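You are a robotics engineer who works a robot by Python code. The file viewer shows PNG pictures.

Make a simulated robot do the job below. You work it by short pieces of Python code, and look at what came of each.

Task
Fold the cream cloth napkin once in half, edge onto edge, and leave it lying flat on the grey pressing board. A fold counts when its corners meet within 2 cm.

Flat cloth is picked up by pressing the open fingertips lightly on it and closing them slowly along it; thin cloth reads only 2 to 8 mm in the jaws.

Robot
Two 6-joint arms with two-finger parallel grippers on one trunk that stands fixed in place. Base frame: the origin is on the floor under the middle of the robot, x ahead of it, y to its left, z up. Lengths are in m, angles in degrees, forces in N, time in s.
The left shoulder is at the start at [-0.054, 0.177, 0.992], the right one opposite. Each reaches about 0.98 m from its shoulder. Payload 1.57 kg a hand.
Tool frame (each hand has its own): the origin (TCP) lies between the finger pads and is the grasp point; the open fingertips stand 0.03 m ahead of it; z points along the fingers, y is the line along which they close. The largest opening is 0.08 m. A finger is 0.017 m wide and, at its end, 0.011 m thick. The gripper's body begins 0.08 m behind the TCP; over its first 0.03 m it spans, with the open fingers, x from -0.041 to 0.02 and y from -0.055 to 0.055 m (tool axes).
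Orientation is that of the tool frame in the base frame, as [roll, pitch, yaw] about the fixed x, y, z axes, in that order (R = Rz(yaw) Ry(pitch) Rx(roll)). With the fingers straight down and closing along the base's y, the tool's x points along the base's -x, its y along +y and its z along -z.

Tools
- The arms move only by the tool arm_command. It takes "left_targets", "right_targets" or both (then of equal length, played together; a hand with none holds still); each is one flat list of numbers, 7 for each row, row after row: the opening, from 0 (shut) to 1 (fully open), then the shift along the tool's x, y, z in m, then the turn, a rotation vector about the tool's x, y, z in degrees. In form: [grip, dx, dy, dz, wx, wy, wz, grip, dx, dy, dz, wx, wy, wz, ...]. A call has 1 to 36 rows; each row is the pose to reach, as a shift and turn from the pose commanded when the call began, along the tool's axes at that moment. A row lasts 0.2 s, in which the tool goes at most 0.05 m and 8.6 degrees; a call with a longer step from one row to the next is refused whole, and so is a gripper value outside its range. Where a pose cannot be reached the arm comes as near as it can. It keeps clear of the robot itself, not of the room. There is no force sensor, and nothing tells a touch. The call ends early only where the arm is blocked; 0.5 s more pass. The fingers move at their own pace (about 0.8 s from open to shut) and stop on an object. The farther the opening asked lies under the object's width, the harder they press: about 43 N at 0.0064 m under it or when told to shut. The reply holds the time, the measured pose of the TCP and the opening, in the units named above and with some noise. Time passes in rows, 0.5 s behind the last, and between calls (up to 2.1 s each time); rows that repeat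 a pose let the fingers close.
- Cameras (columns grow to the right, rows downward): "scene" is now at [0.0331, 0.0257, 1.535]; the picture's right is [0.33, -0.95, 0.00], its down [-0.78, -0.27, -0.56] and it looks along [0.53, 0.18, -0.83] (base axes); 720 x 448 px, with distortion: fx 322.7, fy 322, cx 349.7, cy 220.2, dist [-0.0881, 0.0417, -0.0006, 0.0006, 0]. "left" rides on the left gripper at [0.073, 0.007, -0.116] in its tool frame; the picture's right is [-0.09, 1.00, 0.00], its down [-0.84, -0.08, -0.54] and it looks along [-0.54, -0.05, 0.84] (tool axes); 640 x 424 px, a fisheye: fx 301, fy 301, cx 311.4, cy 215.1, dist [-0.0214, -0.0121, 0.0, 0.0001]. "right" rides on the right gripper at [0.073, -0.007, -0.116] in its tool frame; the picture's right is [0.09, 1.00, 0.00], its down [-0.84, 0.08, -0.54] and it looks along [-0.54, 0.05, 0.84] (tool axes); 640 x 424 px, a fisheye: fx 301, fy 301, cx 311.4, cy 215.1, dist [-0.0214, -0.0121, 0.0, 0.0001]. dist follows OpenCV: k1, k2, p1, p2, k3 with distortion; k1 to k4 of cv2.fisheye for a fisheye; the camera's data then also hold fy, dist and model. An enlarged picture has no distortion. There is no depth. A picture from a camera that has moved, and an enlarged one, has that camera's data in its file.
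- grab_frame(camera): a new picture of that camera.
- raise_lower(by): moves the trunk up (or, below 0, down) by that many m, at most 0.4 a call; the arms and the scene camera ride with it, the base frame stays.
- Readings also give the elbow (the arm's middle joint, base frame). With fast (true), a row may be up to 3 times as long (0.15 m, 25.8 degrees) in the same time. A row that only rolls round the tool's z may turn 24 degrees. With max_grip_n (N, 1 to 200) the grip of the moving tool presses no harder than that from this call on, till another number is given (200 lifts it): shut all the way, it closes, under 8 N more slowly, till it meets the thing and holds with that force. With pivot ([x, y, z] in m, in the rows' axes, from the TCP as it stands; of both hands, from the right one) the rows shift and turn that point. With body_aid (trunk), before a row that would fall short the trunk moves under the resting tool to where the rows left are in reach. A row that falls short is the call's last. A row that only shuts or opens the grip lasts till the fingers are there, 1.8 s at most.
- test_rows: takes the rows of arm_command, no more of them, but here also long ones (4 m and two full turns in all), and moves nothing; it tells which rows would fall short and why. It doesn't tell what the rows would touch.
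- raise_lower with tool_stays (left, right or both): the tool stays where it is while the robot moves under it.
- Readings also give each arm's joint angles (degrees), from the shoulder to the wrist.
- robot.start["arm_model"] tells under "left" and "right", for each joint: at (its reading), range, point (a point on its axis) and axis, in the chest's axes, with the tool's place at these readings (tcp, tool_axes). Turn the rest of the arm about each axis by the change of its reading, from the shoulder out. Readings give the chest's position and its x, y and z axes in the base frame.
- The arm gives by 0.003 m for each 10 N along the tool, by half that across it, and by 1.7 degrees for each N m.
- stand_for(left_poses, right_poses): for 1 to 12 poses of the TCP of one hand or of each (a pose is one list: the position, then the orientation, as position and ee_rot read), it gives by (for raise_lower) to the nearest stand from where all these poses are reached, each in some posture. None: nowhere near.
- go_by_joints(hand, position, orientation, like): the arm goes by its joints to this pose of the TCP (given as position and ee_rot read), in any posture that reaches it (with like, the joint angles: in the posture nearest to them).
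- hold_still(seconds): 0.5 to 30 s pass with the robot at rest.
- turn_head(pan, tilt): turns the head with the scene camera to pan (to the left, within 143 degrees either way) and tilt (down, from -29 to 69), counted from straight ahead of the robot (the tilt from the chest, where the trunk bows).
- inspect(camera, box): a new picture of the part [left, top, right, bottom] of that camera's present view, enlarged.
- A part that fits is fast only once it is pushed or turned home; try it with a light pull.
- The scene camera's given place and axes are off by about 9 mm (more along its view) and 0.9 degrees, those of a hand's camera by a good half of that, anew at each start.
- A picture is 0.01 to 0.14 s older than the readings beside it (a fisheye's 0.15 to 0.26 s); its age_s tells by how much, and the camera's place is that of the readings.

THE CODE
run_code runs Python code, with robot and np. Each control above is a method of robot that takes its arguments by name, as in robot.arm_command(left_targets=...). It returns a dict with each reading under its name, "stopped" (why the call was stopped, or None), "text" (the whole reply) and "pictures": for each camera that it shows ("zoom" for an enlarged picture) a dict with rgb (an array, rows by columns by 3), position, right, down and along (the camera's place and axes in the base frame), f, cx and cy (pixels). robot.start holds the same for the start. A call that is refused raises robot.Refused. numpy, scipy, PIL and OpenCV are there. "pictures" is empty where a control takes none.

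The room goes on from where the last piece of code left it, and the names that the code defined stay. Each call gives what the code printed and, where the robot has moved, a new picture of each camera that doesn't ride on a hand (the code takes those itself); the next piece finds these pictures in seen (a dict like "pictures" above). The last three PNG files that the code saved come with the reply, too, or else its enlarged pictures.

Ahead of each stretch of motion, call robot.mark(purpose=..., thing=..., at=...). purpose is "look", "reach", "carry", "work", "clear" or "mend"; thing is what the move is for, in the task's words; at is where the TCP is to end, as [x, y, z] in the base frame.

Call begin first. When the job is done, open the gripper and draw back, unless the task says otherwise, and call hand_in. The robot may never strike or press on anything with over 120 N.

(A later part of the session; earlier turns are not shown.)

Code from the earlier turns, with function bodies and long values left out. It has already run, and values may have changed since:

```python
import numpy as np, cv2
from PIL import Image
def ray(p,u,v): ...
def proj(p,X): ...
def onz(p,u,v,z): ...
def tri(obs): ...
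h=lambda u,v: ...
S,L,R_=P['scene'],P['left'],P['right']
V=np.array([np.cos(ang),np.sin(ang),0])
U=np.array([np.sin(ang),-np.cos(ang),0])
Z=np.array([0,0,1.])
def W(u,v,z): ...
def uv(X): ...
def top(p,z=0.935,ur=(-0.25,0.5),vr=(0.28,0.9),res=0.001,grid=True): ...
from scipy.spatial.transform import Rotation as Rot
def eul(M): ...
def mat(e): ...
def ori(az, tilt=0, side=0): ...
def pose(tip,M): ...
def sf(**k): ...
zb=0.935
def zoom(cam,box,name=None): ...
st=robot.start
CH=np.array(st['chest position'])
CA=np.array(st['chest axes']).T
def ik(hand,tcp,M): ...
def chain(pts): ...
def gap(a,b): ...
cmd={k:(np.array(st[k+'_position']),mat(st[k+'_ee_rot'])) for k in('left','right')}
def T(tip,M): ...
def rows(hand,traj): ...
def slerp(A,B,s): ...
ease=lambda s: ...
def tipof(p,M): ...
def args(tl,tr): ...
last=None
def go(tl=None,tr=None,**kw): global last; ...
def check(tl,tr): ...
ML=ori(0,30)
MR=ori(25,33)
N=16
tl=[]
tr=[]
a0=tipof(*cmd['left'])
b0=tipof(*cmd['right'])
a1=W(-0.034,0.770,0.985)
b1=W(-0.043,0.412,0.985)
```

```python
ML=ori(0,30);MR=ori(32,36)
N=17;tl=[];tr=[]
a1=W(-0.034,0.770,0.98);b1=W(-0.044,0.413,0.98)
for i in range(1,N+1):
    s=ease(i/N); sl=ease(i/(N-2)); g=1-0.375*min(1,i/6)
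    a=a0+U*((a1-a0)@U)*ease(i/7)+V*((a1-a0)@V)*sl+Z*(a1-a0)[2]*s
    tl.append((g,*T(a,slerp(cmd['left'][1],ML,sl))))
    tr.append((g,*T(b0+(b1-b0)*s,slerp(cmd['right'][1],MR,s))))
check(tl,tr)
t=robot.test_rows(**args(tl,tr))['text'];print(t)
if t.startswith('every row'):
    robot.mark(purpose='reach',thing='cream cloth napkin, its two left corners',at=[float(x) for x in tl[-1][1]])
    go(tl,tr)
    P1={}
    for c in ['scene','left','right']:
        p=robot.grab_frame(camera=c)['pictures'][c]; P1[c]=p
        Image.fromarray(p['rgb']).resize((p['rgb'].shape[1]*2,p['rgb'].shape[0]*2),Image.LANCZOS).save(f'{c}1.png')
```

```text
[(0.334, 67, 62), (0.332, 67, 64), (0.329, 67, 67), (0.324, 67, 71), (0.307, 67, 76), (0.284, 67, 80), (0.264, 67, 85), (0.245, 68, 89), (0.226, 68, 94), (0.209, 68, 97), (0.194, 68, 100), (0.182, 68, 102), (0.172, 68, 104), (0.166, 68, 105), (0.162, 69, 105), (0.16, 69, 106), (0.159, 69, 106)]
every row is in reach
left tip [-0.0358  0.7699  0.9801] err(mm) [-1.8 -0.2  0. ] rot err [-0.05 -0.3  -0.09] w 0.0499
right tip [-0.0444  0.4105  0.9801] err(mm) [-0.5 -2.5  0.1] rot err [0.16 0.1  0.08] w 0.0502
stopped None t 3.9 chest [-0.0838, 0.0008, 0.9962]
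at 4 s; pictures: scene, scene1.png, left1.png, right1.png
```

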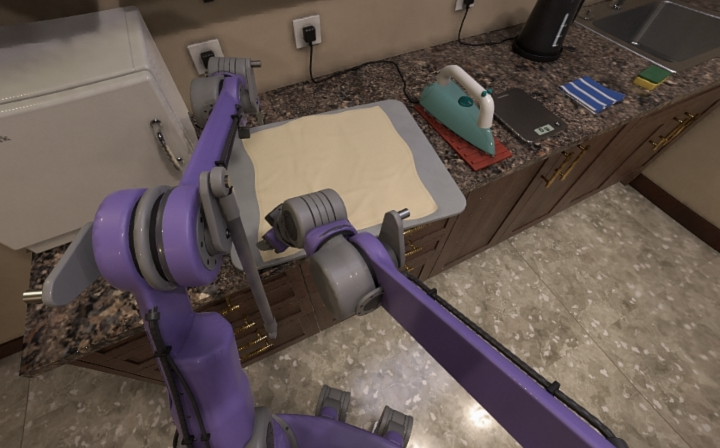

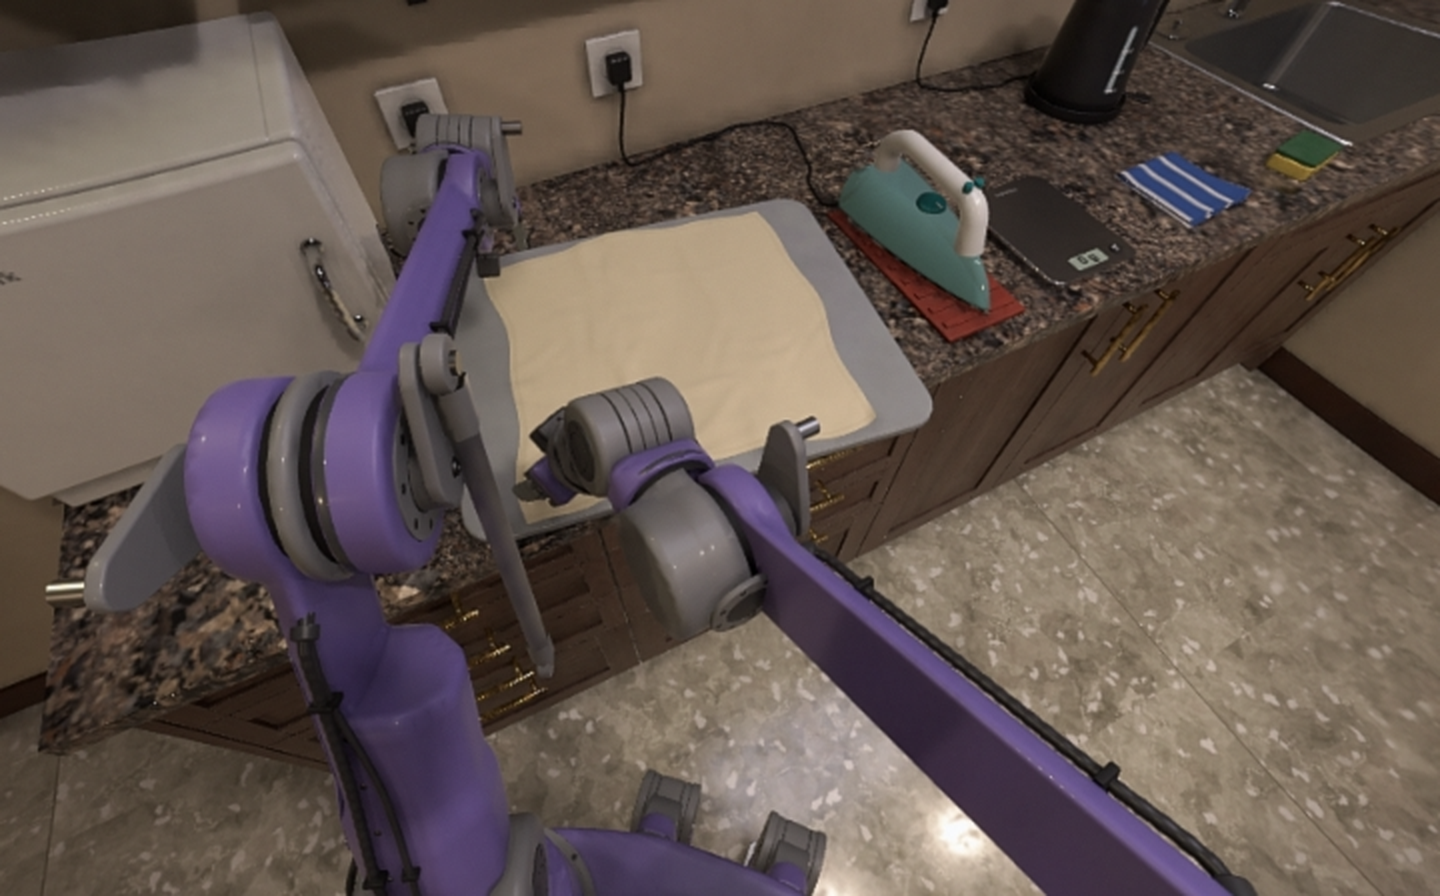

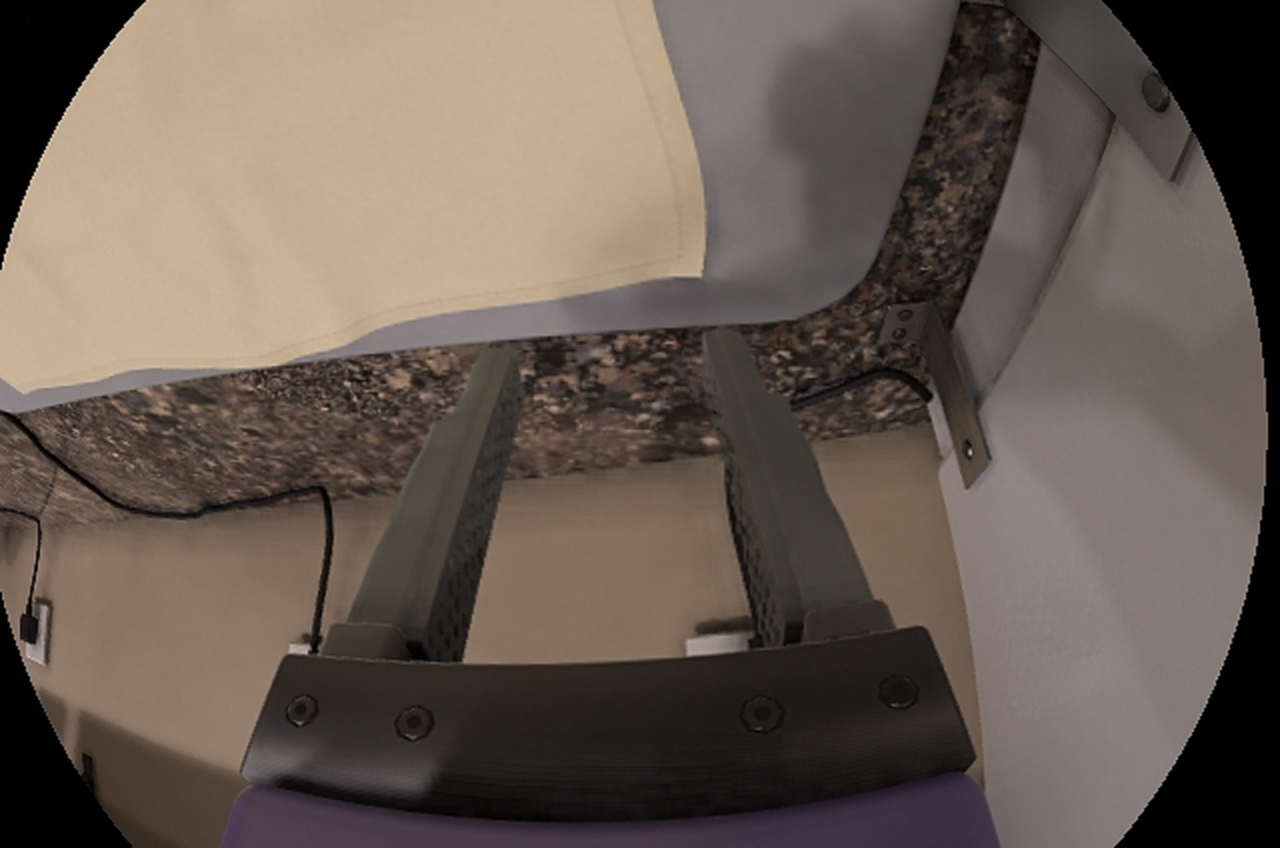

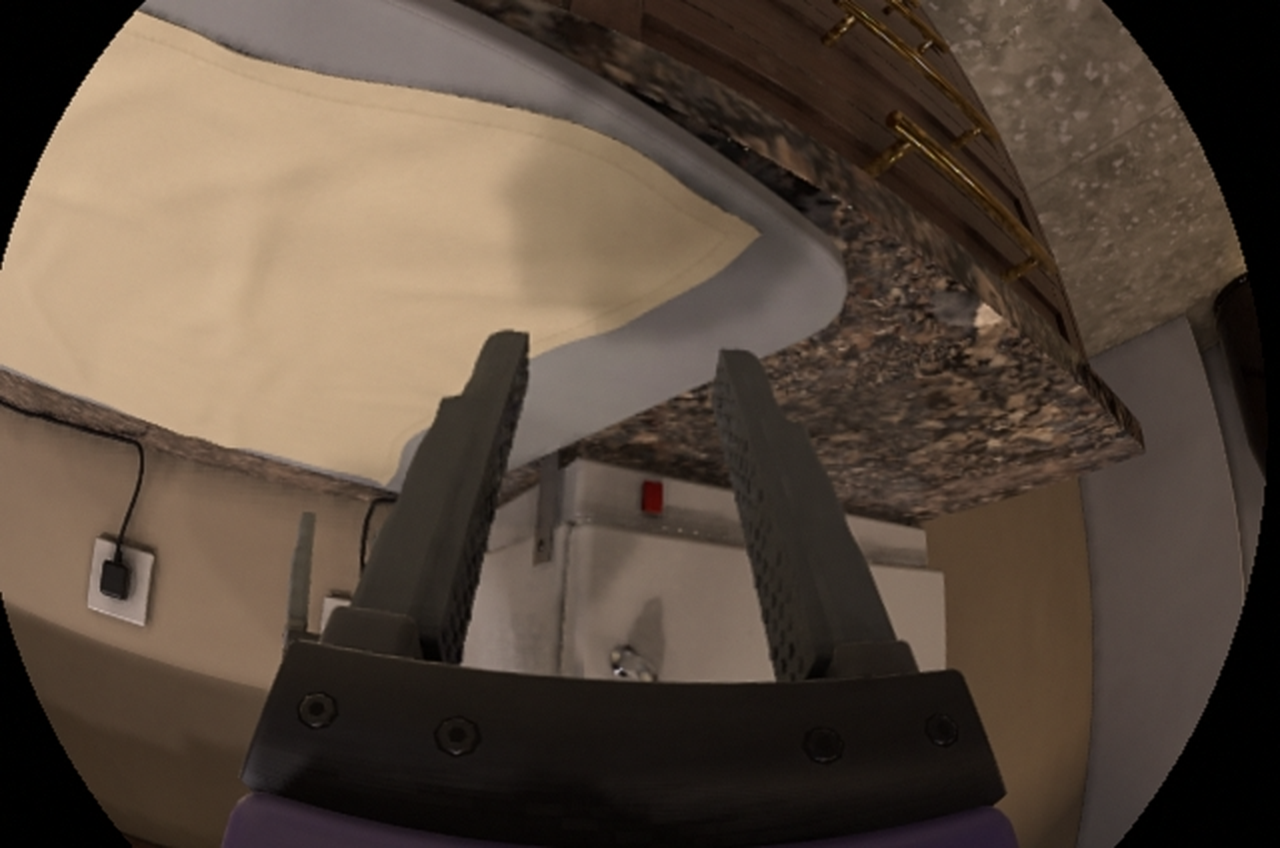

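```python
from scipy.optimize import least_squares
views={'S':('scene',S),'L0':('left',L),'R0':('right',R_),'L1':('left',P1['left']),'R1':('right',P1['right'])}
obs={'NL':{'S':(527,523),'L0':(443,86),'R0':(1090,100),'R1':(761,235)},
'NR':{'S':(876,417),'L0':(188,467),'R0':(601,360)},
'FL':{'S':(484,273),'R0':(1132,484),'L1':(702,277),'R1':(385,486)},
'FR':{'S':(757,212),'R0':(808,662),'L1':(24,393)},
'red':{'S':(378,390),'L0':(862,205),'R0':(1223,296),'R1':(652,497)},
'sc1':{'R0':(1218,381),'R1':(542,547),'L1':(1155,92)},
'sc2':{'R0':(1211,490),'L1':(968,448)},
'cab':{'S':(626,162),'L1':(322,491),'R1':(139,441)},
'plug':{'S':(618,68),'R1':(114,578)},
'spot':{'S':(407,592),'L0':(812,196),'R1':(986,316)}}
for k,o in obs.items():
    X,e=tri([(views[v][1],*h(*px)) for v,px in o.items()]); print(k,uv(X),e)
for hnd,rd,p in(('left',last,P1['left']),('right',last,P1['right']),('left',st,L),('right',st,R_)):
    pos=np.array(rd[hnd+'_position']);M=mat(rd[hnd+'_ee_rot']);w=rd[hnd+'_grip_width']/2
    print(hnd,(proj(p,[pos+M@np.array([x,y,0.03]) for y in(-w,w) for x in (0.0085,-0.0085)])*2+0.5).round(0).tolist())
zoom('left',[220,100,400,220],'za.png');zoom('right',[230,90,410,210],'zb.png');
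```

```text
NL [-0.0738  0.385   0.9352] [0.0029, 0.0005, 0.0018, 0.0008]
NR [0.3297 0.3885 0.9414] [0.0041, 0.0024, 0.0029]
FL [-0.0651  0.7854  0.9375] [0.0035, 0.0037, 0.0016, 0.0004]
FR [0.3422 0.796  0.9311] [0.0049, 0.0019, 0.0031]
red [-0.21    0.6071  0.9486] [0.0042, 0.0032, 0.0015, 0.0011]
sc1 [-0.1606  0.67    0.9803] [0.0039, 0.0035, 0.0038]
sc2 [-0.1176  0.7512  1.0216] [0.0014, 0.0014]
cab [0.2013 1.0052 0.9163] [0.0119, 0.0066, 0.0056]
plug [0.2018 1.0224 1.0715] [0.0045, 0.0045]
spot [-0.2068  0.4359  0.9217] [0.0717, 0.1465, 0.0757]
left [[525.0, 344.0], [535.0, 399.0], [712.0, 328.0], [713.0, 385.0]]
right [[534.0, 326.0], [533.0, 382.0], [721.0, 342.0], [711.0, 397.0]]
left [[475.0, 355.0], [487.0, 407.0], [767.0, 331.0], [766.0, 386.0]]
right [[477.0, 329.0], [478.0, 384.0], [768.0, 354.0], [756.0, 406.0]]
at 4 s; pictures: za.png, zb.png
```

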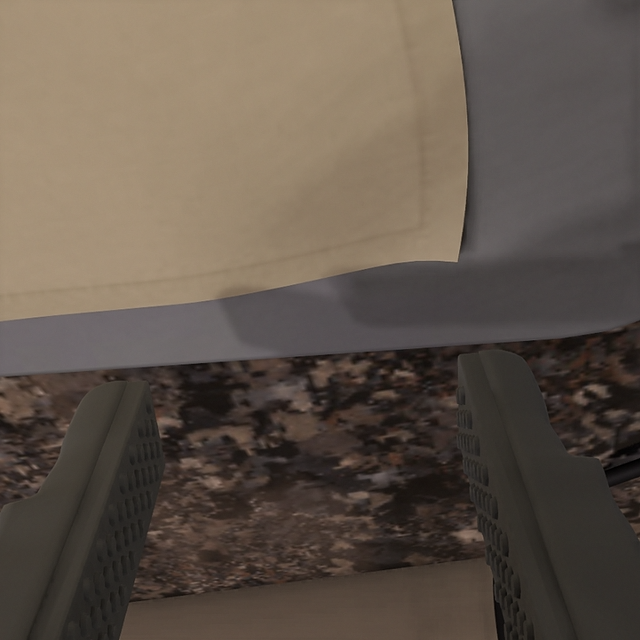

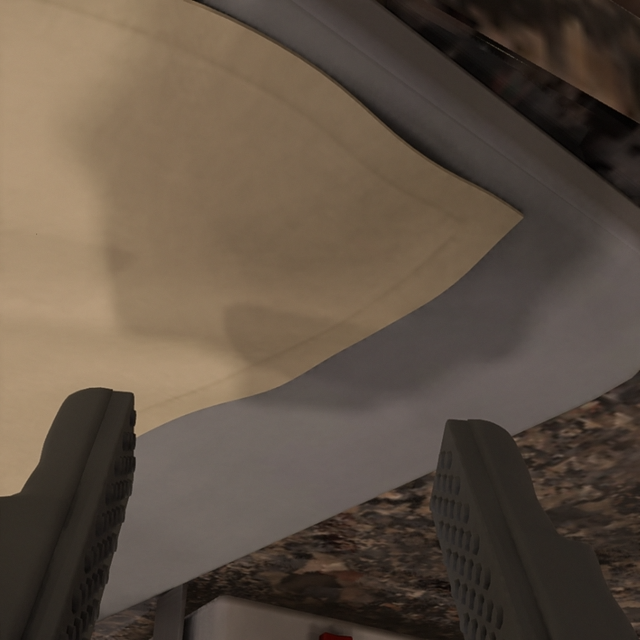

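```python
def corr(p,d):
    A=np.stack([p['right'],p['down'],p['along']],1); q=dict(p)
    B=A@Rot.from_rotvec(d[3:]).as_matrix()
    q['position']=np.array(p['position'])+A@d[:3];q['right'],q['down'],q['along']=B.T
    return q
obs.pop('spot');obs.pop('cab');obs.pop('sc2')
names=list(obs);cams=['scene','left','right']
rd1=last
tips=[('L1',rd1,'left',[(515,347),(704,332)]),('R1',rd1,'right',[(528,333),(720,349)]),('L0',st,'left',[(465,354),(757,329)]),('R0',st,'right',[(472,329),(773,354)])]
def res(x):
    D={c:x[6*i:6*i+6] for i,c in enumerate(cams)};X=x[20:].reshape(-1,3);r=[]
    for i,k in enumerate(names):
        for v,px in obs[k].items():
            r+=list((proj(corr(views[v][1],D[views[v][0]]),X[i])[0]-h(*px))/0.7)
    for v,rd,hnd,pp in tips:
        pos=np.array(rd[hnd+'_position']);M=mat(rd[hnd+'_ee_rot']);w=rd[hnd+'_grip_width']/2
        for y,px in zip((-w,w),pp):
            r+=list((proj(corr(views[v][1],D[hnd]),pos+M@np.array([0.0075+x[18],y,0.03]))[0]-h(*px))/1.2)
    for c in cams:
        s=1 if c=='scene' else 0.55
        r+=list(D[c][:3]/(0.006*s))+list(D[c][3:]/np.radians(0.55*s))
    r+=[x[18]/0.0015,x[19]]
    r+=list((X[:4,2]-X[:4,2].mean())/0.001)
    return np.array(r)
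x0=np.concatenate([np.zeros(20)]+[tri([(views[v][1],*h(*px)) for v,px in obs[k].items()])[0] for k in names])
sol=least_squares(res,x0,loss='soft_l1',x_scale=0.001);x=sol.x
D={c:x[6*i:6*i+6] for i,c in enumerate(cams)}
for c in cams: print(c,(D[c][:3]*1000).round(1),np.degrees(D[c][3:]).round(2))
cov=np.linalg.inv(sol.jac.T@sol.jac);sd=np.sqrt(np.diag(cov))[20:].reshape(-1,3)
XC={k:X for k,X in zip(names,x[20:].reshape(-1,3))}
for k,s in zip(names,sd): print(k,uv(XC[k]),(s*1000).round(1))
print(res(x).round(1))
zc=XC['NL'][2]
Image.fromarray(np.hstack([top(corr(P1['left'],D['left']),zc,(-0.12,0.06),(0.68,0.84),0.0003),top(corr(P1['right'],D['right']),zc,(-0.12,0.06),(0.34,0.50),0.0003)])).save('t0.png')
Image.fromarray(np.hstack([top(corr(S,D['scene']),zc),top(corr(R_,D['right']),zc)])).save('t1.png')
```

```text
scene [1.6 2.  0.3] [-0.28 -0.1   0.39]
left [ 1.9  0.5 -2.4] [-0.05  0.36  0.15]
right [-0.3 -1.   2.9] [0.08 0.27 0.32]
NL [-0.0763  0.3861  0.932 ] [0.6 1.3 1.5]
NR [0.3318 0.3896 0.9324] [1.5 1.1 2.2]
FL [-0.0682  0.7919  0.9322] [1.7 1.9 1.9]
FR [0.3403 0.7931 0.9299] [3.3 2.  2.4]
red [-0.2135  0.6102  0.9451] [1.3 2.3 1.7]
sc1 [-0.1624  0.6707  0.9799] [1.3 2.1 1.7]
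plug [0.2021 1.0223 1.0645] [7.5 4.5 2.6]
[-0.1 -0.2  0.2  0.   0.3 -0.5 -0.1 -0.2  0.5  0.4  1.1 -0.7 -0.1  0.3
 -1.2 -0.3 -0.3  1.2  0.2 -0.4 -0.7 -0.4 -1.3  0.2  0.2  0.2 -1.7  0.9
  0.6  0.1  0.3  1.6 -0.3 -1.9  0.6  0.3  0.   1.3 -0.1 -1.   0.3 -0.1
  0.7 -0.   0.6  0.1  0.2 -0.8 -1.9 -1.3  1.  -0.8  0.4 -1.2  0.8  0.6
 -1.1  0.7 -0.1  2.1 -2.   1.4  0.3  0.3  0.  -0.5 -0.2  0.7  0.6  0.1
 -0.7 -0.2  1.2  0.5 -0.1 -0.3  0.9  0.3  0.9  1.1  0.4 -0.   0.4  0.8
  0.6 -1.7]
at 4 s; pictures: t0.png, t1.png
```

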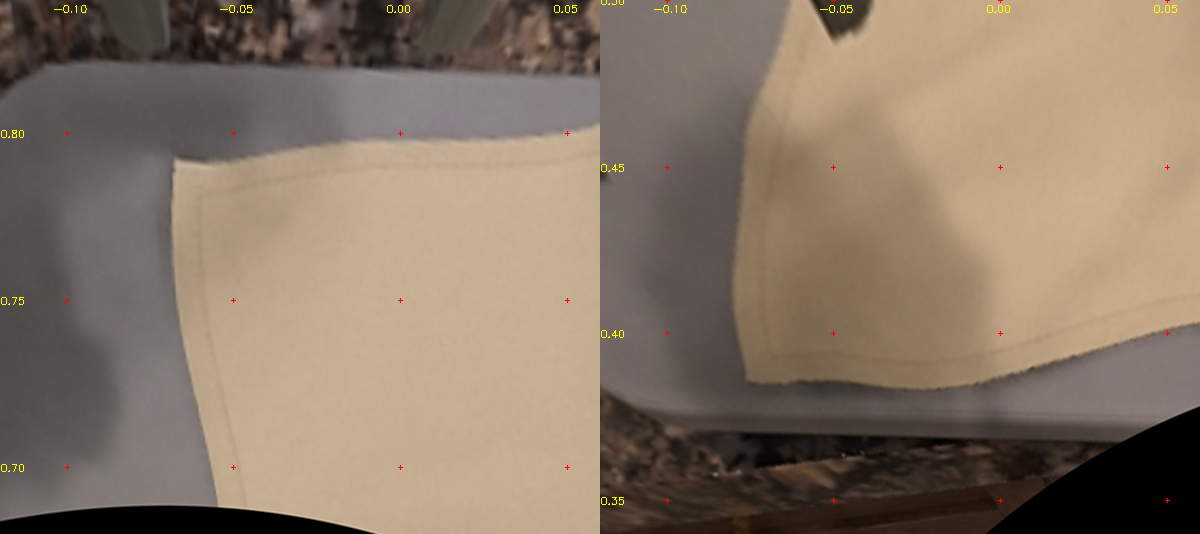

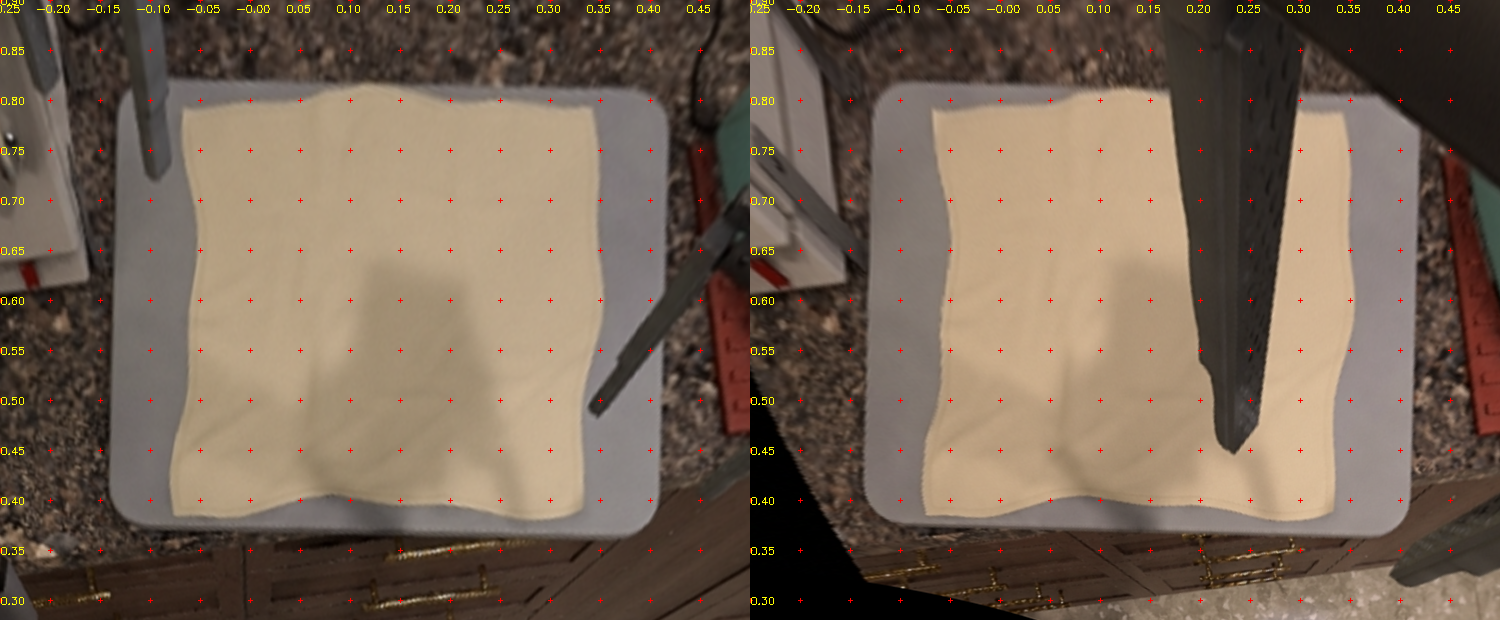

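```python
def meas(n=6):
    A=[];
    for i in range(n):
        r=robot.grab_frame(camera='left')
        if 'left_position' not in r: return None
        A.append([*uv(tipof(np.array(r['left_position']),mat(r['left_ee_rot']))),r['left_grip_width'],*uv(tipof(np.array(r['right_position']),mat(r['right_ee_rot']))),r['right_grip_width']])
    A=np.array(A);print('meas',A.mean(0).round(4),A.std(0).round(4));return A.mean(0)
m=meas()
def line(hand,tip1,M1,g,N,e=ease):
    p0,M0=cmd[hand];t0=tipof(p0,M0)
    return [(g,*T(t0+(tip1-t0)*e(i/N),slerp(M0,M1,e(i/N)))) for i in range(1,N+1)]
aL=W(-0.036+0.001,0.780,0.9345);aR=W(-0.051,0.414+0.0015,0.935)
e2=lambda s:1-(1-s)**2
tl=line('left',aL,ML,0.625,6,e2);tr=line('right',aR,MR,0.625,6,e2)
robot.mark(purpose='reach',thing='cream cloth napkin, its two left corners',at=[float(x) for x in tl[-1][1]])
go(tl,tr);meas()
def snap(tag,boxes=None):
    out={}
    for c in ['scene','left','right']:
        out[c]=corr(robot.grab_frame(camera=c)['pictures'][c],D[c])
    zl=zoom('left',[200,90,420,250]);zr=zoom('right',[200,90,420,250])
    Image.fromarray(np.hstack([out['left']['rgb'][::-1,::-1],out['right']['rgb'][::-1,::-1]])).save(f'h{tag}.png')
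    Image.fromarray(np.hstack([zl['rgb'][::-1,::-1],zr['rgb'][::-1,::-1]])).save(f'z{tag}.png')
    out['zl']=corr(zl,D['left']);out['zr']=corr(zr,D['right'])
    return out
P2=snap('2')
```

```text
left tip [-0.0368  0.7802  0.9348] err(mm) [-1.7  0.1  0.2] rot err [-0.05 -0.3  -0.09] w 0.0499
right tip [-0.0505  0.4156  0.9365] err(mm) [ 0.5 -0.   1.4] rot err [ 0.18 -0.1   0.24] w 0.0502
stopped None t 5.4 chest [-0.0838, 0.0008, 0.9962]
at 5 s; pictures: scene, h2.png, z2.png
```

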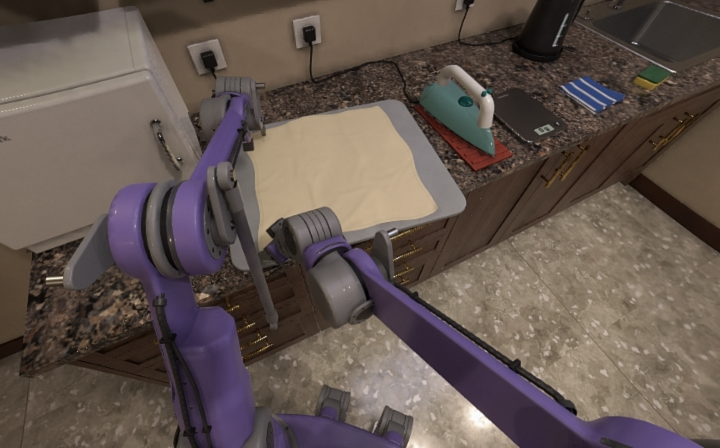

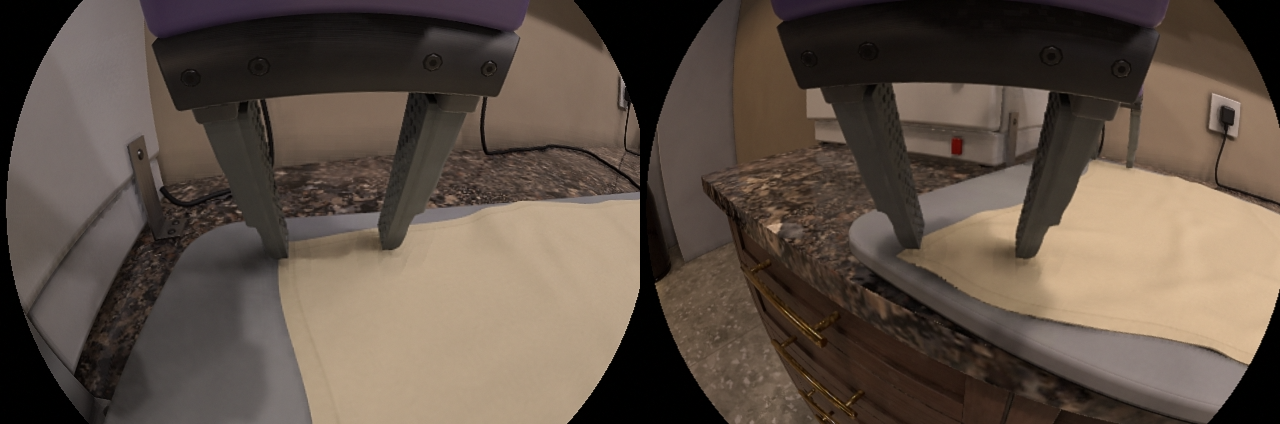

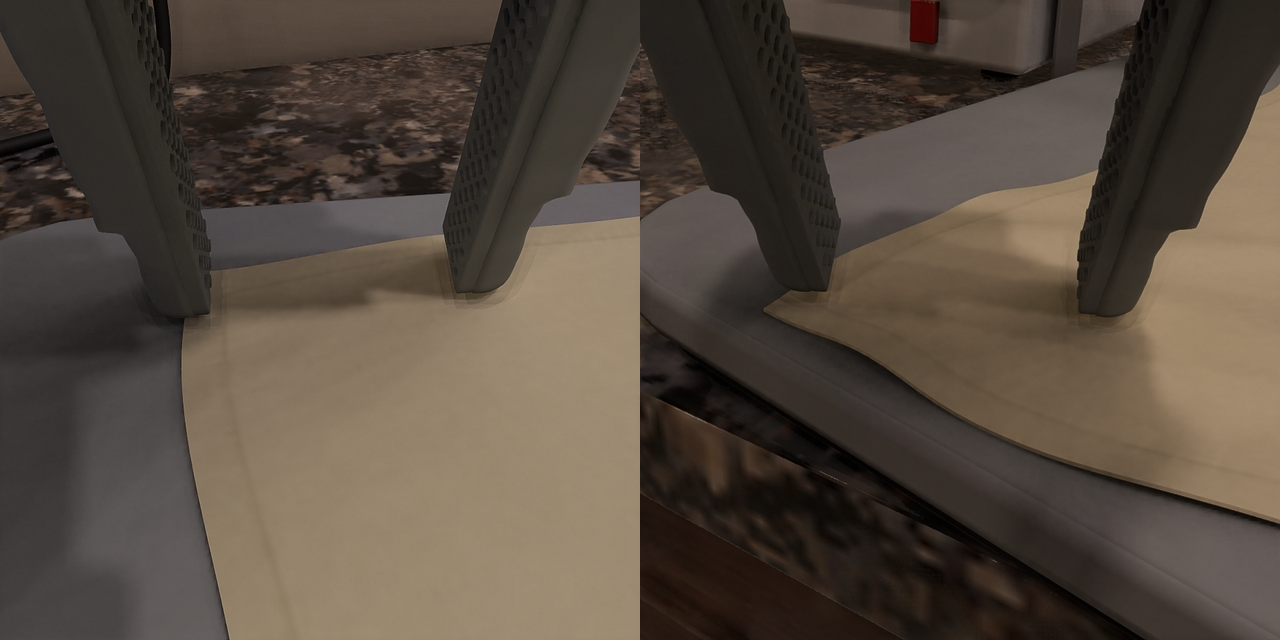

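```python
aL=aL-0.002*Z;aR=aR-0.0003*Z
tl=line('left',aL,ML,0.625,1);tr=line('right',aR,MR,0.625,1)
robot.mark(purpose='reach',thing='cream cloth napkin, its two left corners',at=[float(x) for x in tl[-1][1]])
go(tl,tr)
P2=snap('2')
```

```text
left tip [-0.0369  0.7799  0.9346] err(mm) [-1.8 -0.3  2. ] rot err [-0.2 -0.4 -0. ] w 0.0499
right tip [-0.0504  0.415   0.9366] err(mm) [ 0.6 -0.6  1.8] rot err [ 0.18 -0.1   0.24] w 0.0502
stopped None t 5.9 chest [-0.0841, 0.0005, 0.9962]
at 6 s; pictures: scene, h2.png, z2.png
```

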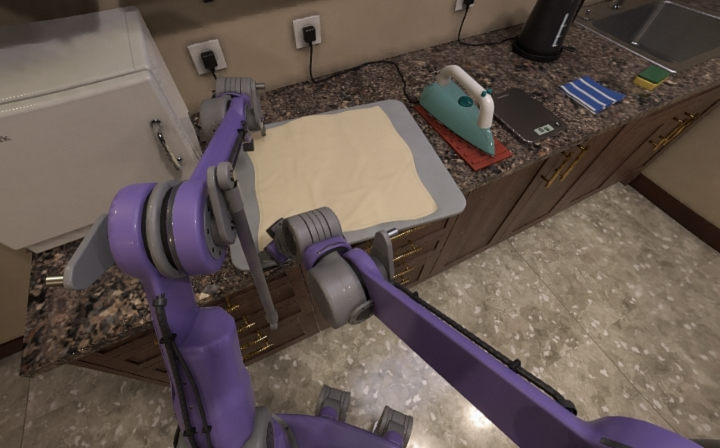

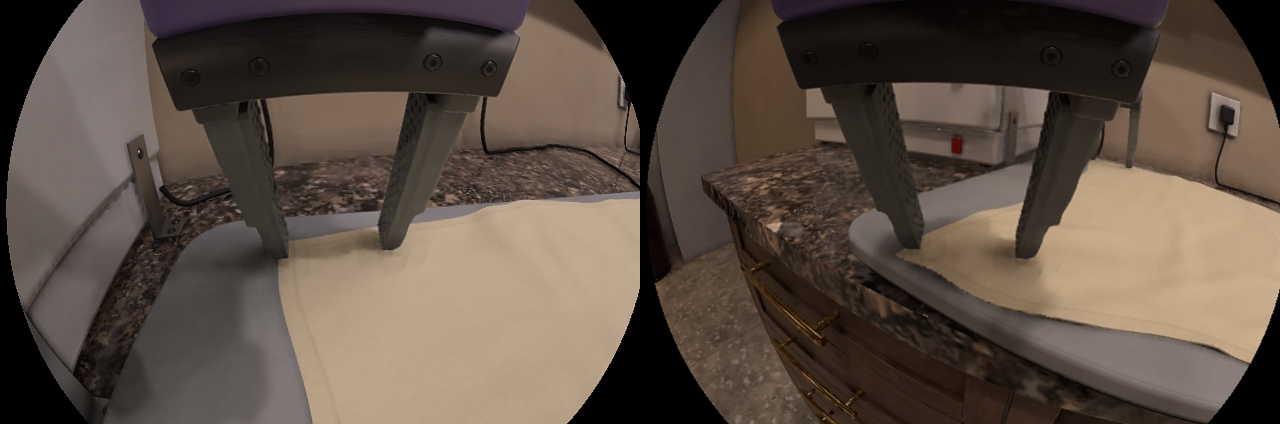

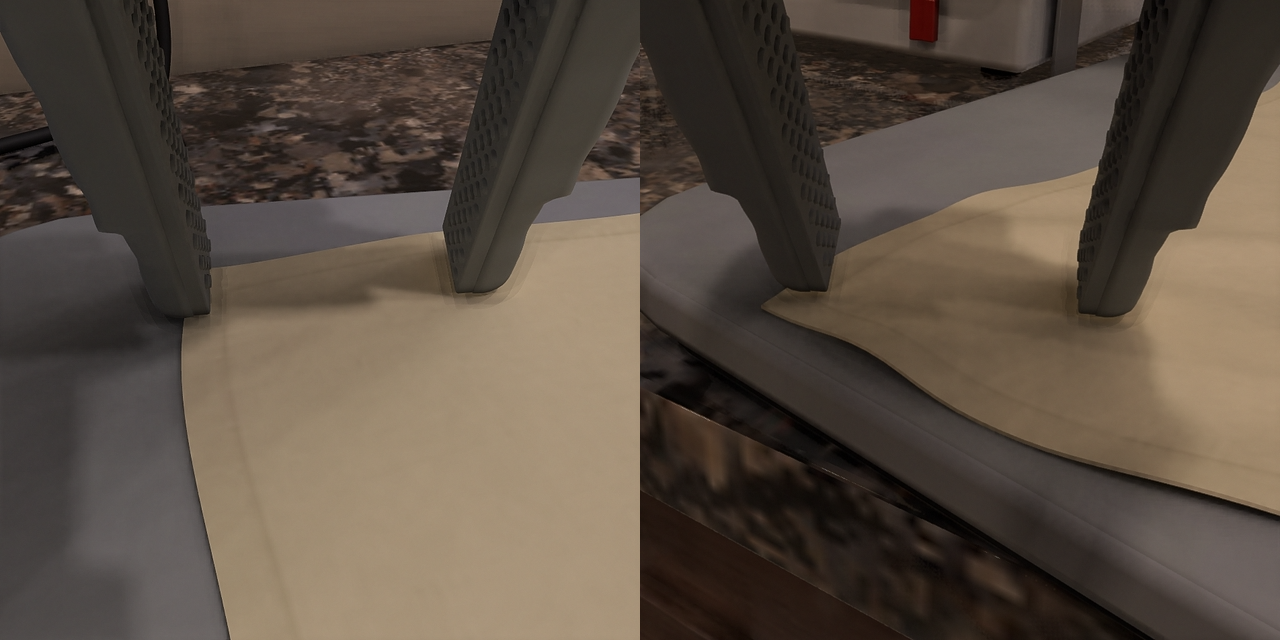

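```python
cL=U.copy();cR=-MR[:,1]
print(uv(cR))
tl=[];tr=[]
ws=list(np.arange(0.046,0.001,-0.004))+[0,0]
for i,w in enumerate(ws):
    s=min(0.022,0.002*(i+0.5))
    tl.append((w/0.08,*T(aL+cL*s,ML)));tr.append((w/0.08,*T(aR+cR*s,MR)))
robot.mark(purpose='reach',thing='cream cloth napkin, pinch its two left corners',at=[float(x) for x in tl[-1][1]])
go(tl,tr)
P3=snap('3')
```

```text
[ 0.848   0.5299 -0.    ]
left tip [-0.0166  0.7799  0.9355] err(mm) [-3.5 -0.3  2.9] rot err [-0.25 -0.3  -0.09] w 0.0054
right tip [-0.0321  0.4274  0.9361] err(mm) [0.3 0.3 1.3] rot err [-0.12 -0.2  -0.16] w 0.002
stopped None t 9.3 chest [-0.0842, 0.0007, 0.9961]
at 9 s; pictures: scene, h3.png, z3.png
```

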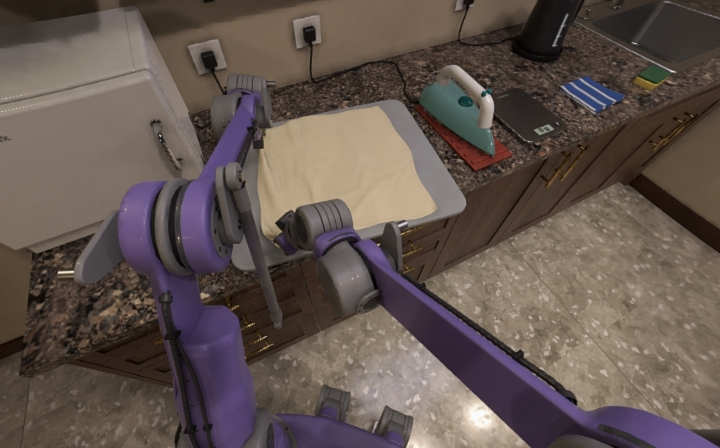

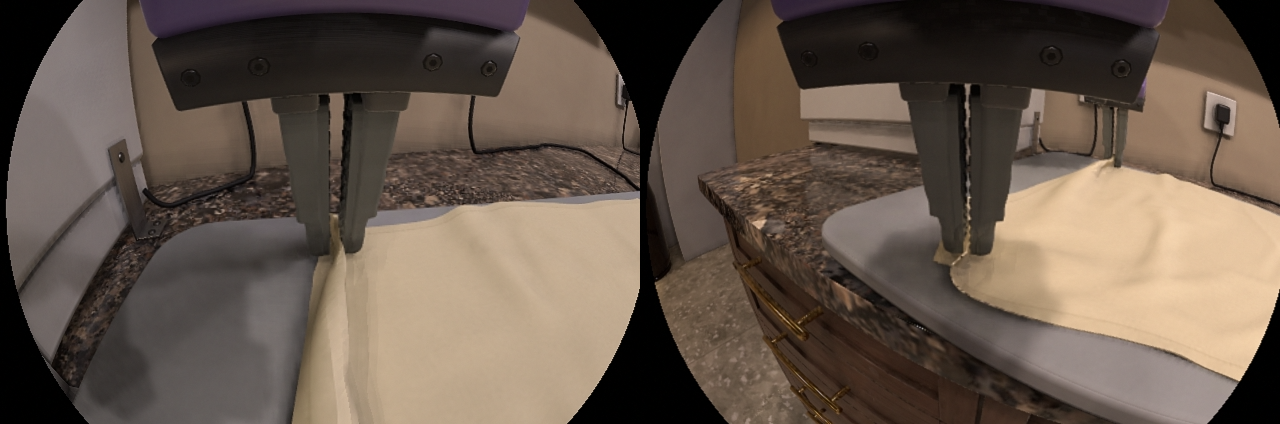

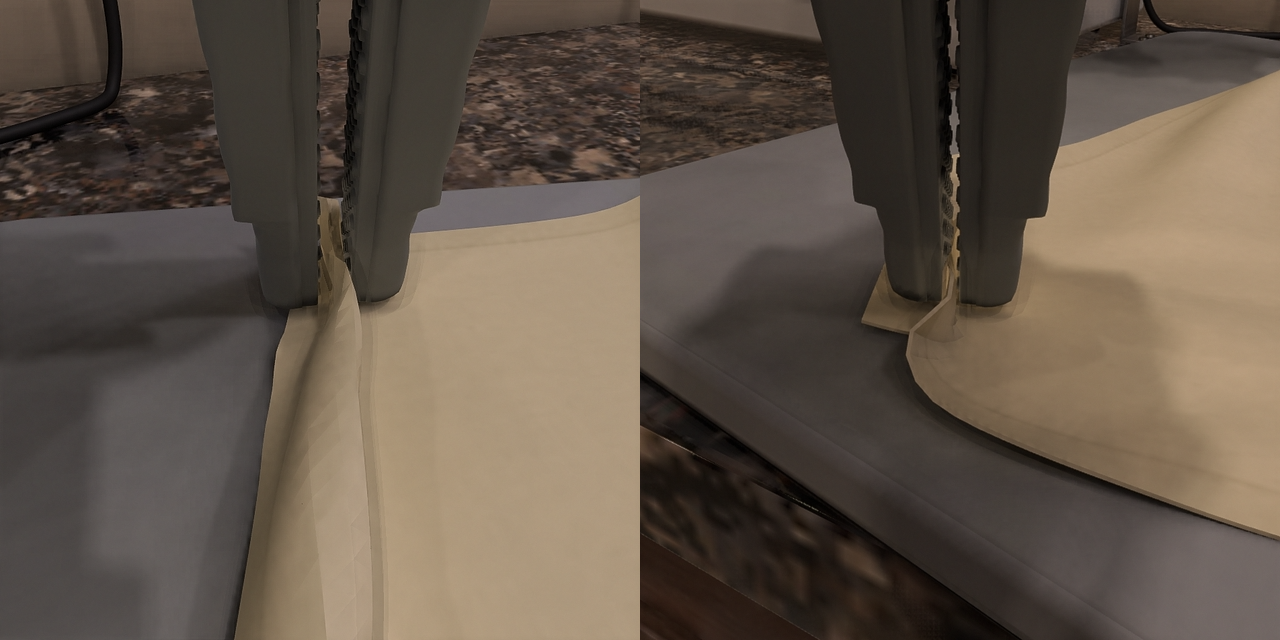

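```python
OFF=np.array([0.0075,0,0.03])
def cpt(p,M): return p+M@OFF
def TC(c,M): return (c-M@OFF,M)
c0L=uv(cpt(*cmd['left']));c0R=uv(cpt(*cmd['right']));print(c0L,c0R)
c1L=np.array([0.289,0.774,0.940]);c1R=np.array([0.285,0.426,0.940])
def foldpose(s):
    out=[]
    for c0,c1,hnd in((c0L,c1L,'l'),(c0R,c1R,'r')):
        r=(c1[0]-c0[0])/2;x=(2*s-1)*r;a=0.04
        hh=np.hypot(r,a)-np.hypot(x,a)
        hh+=0.02*np.sin(np.pi*min(1,s/0.5)**0.6) if s<0.5 else 0
        c=c0+(c1-c0)*s;c[2]+=hh
        k=ease((s-0.1)/0.75)
        M=ori(-8*k,30+14*ease(s/0.8)) if hnd=='l' else ori(32-62*k,36-16*k,25*k*np.sign(1))
        out.append((0.0,*TC(W(*c),M)))
    return out
print('right end z axis',uv(foldpose(1)[1][2][:,2]))
ss=[ease(i/26) for i in range(1,27)]
tl=[foldpose(s)[0] for s in ss];tr=[foldpose(s)[1] for s in ss]
check(tl,tr)
for a,b in zip(tl,tr): print(uv(cpt(*a[1:])),uv(cpt(*b[1:])))
print(robot.test_rows(**args(tl,tr))['text'])
```

```text
[-0.013   0.7735  0.9288] [-0.0291  0.422   0.9303]
right end z axis [-0.211   0.4798 -0.8517]
[(0.169, 70, 108), (0.168, 69, 107), (0.167, 67, 106), (0.166, 66, 105), (0.166, 64, 104), (0.166, 62, 102), (0.166, 59, 101), (0.165, 57, 99), (0.164, 55, 96), (0.163, 53, 93), (0.162, 52, 91), (0.163, 51, 88), (0.167, 51, 87), (0.172, 51, 87), (0.178, 51, 88), (0.184, 52, 89), (0.19, 52, 91), (0.195, 51, 92), (0.199, 49, 93), (0.202, 48, 93), (0.205, 46, 93), (0.207, 45, 93), (0.208, 44, 93), (0.209, 43, 93), (0.21, 42, 93), (0.21, 42, 93)]
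[-0.0119  0.7735  0.9332] [-0.028   0.422   0.9347]
[-0.0086  0.7735  0.9405] [-0.0245  0.4221  0.9422]
[-0.0032  0.7735  0.9501] [-0.0189  0.4221  0.9519]
[0.0043 0.7735 0.9612] [-0.0111  0.4222  0.9633]
[0.0137 0.7735 0.9734] [-0.0013  0.4224  0.9759]
[0.025  0.7736 0.9861] [0.0104 0.4225 0.989 ]
[0.0379 0.7736 0.999 ] [0.0238 0.4227 1.0024]
[0.0522 0.7736 1.0117] [0.0387 0.4229 1.0156]
[0.0678 0.7736 1.0239] [0.055  0.4231 1.0284]
[0.0845 0.7737 1.0351] [0.0723 0.4233 1.0402]
[0.1019 0.7737 1.0445] [0.0904 0.4235 1.0503]
[0.1198 0.7737 1.0506] [0.109  0.4238 1.057 ]
[0.138  0.7737 1.0506] [0.1279 0.424  1.0572]
[0.1562 0.7738 1.0473] [0.1469 0.4242 1.0535]
[0.1741 0.7738 1.038 ] [0.1655 0.4245 1.0435]
[0.1915 0.7738 1.0258] [0.1836 0.4247 1.0304]
[0.2082 0.7739 1.0124] [0.2009 0.4249 1.0162]
[0.2238 0.7739 0.9991] [0.2172 0.4251 1.0022]
[0.2381 0.7739 0.9865] [0.2321 0.4253 0.9889]
[0.251  0.7739 0.9749] [0.2455 0.4255 0.9767]
[0.2623 0.774  0.9647] [0.2572 0.4256 0.9659]
[0.2717 0.774  0.956 ] [0.267  0.4258 0.9568]
[0.2792 0.774  0.9491] [0.2748 0.4259 0.9496]
[0.2846 0.774  0.9441] [0.2804 0.4259 0.9443]
[0.2879 0.774  0.941 ] [0.2839 0.426  0.9411]
[0.289 0.774 0.94 ] [0.285 0.426 0.94 ]
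every row is in reach
at 9 s; pictures: scene
```

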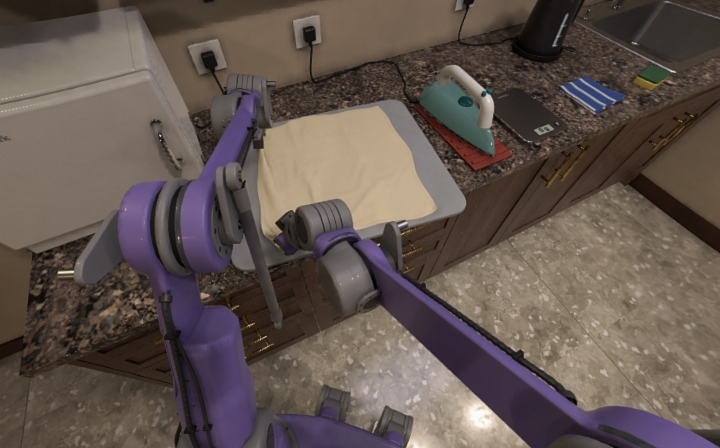

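```python
s1=0.74
ss=[s1*ease(i/20) for i in range(1,21)]
tl=[foldpose(s)[0] for s in ss];tr=[foldpose(s)[1] for s in ss]
robot.mark(purpose='work',thing='cream cloth napkin, fold left edge onto right edge',at=[float(x) for x in foldpose(1)[0][1]])
go(tl,tr)
P4=snap('4')
zs=zoom('scene',[230,60,490,270],'zs.png')
```

```text
left tip [0.21   0.7784 1.0165] err(mm) [-1.2 -0.8  0.8] rot err [-0.1   0.01 -0.2 ] w 0.0052
right tip [0.2068 0.4314 1.0165] err(mm) [ 0.4  0.1 -0.4] rot err [-0.16 -0.11  0.09] w 0.002
stopped None t 13.8 chest [-0.0838, 0.0008, 0.9962]
at 14 s; pictures: scene, h4.png, z4.png, zs.png
```

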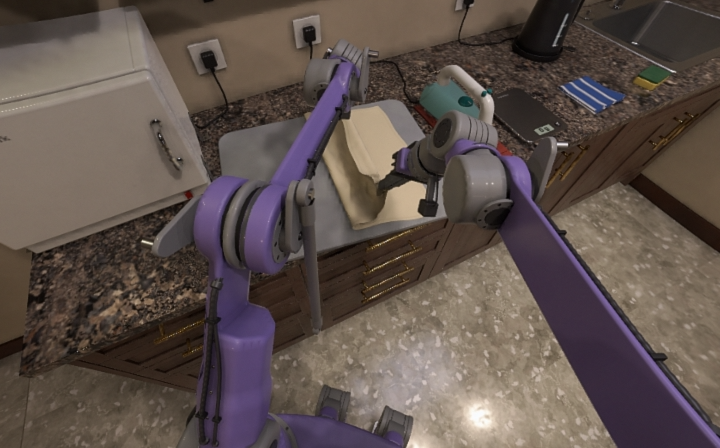

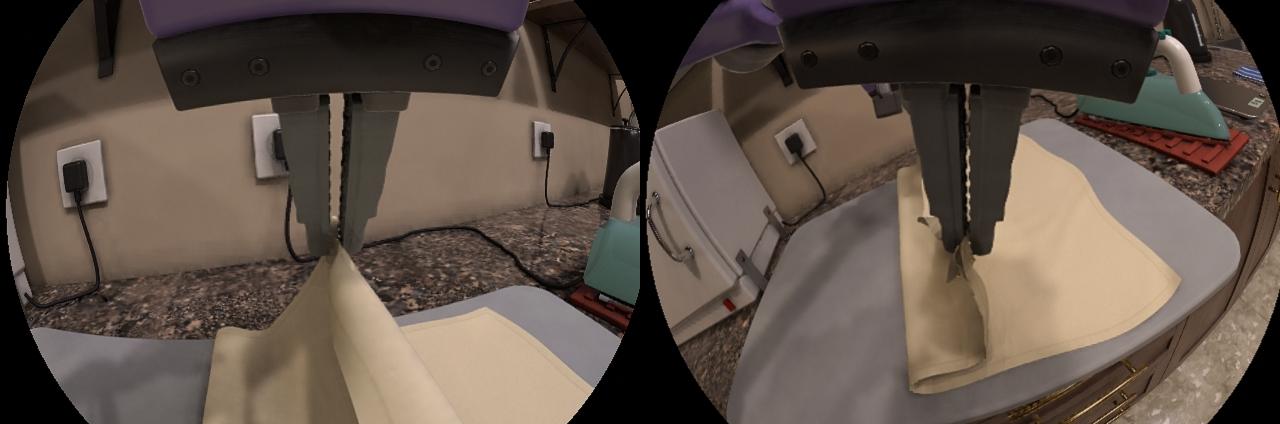

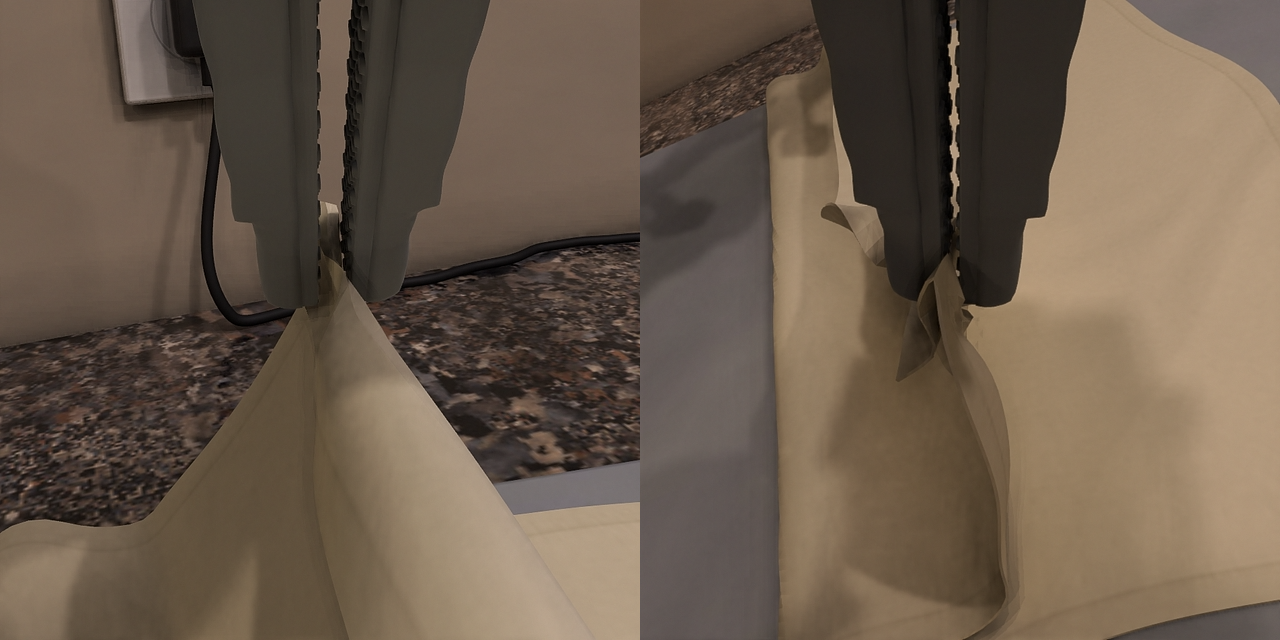

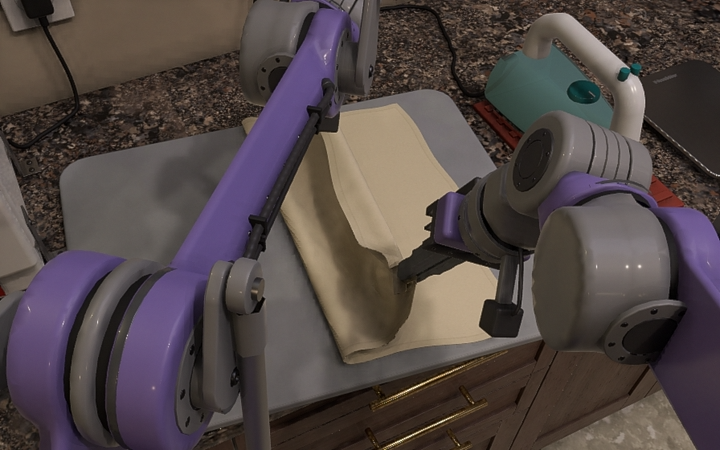

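```python
zc=0.932
Image.fromarray(np.hstack([top(corr(zs,D['scene']),zc,(0.0,0.45),(0.33,0.85),0.0007),top(P4['right'],zc,(0.0,0.45),(0.33,0.85),0.0007)])).save('t0.png')
zoom('right',[230,0,420,170],'za.png')
a=np.array(Image.open('za.png'))[::-1,::-1]
b=zoom('scene',[320,130,420,240])['rgb']
Image.fromarray(a).save('za.png');Image.fromarray(b).save('zb.png')
```

```text
at 14 s; pictures: t0.png, za.png, zb.png
```

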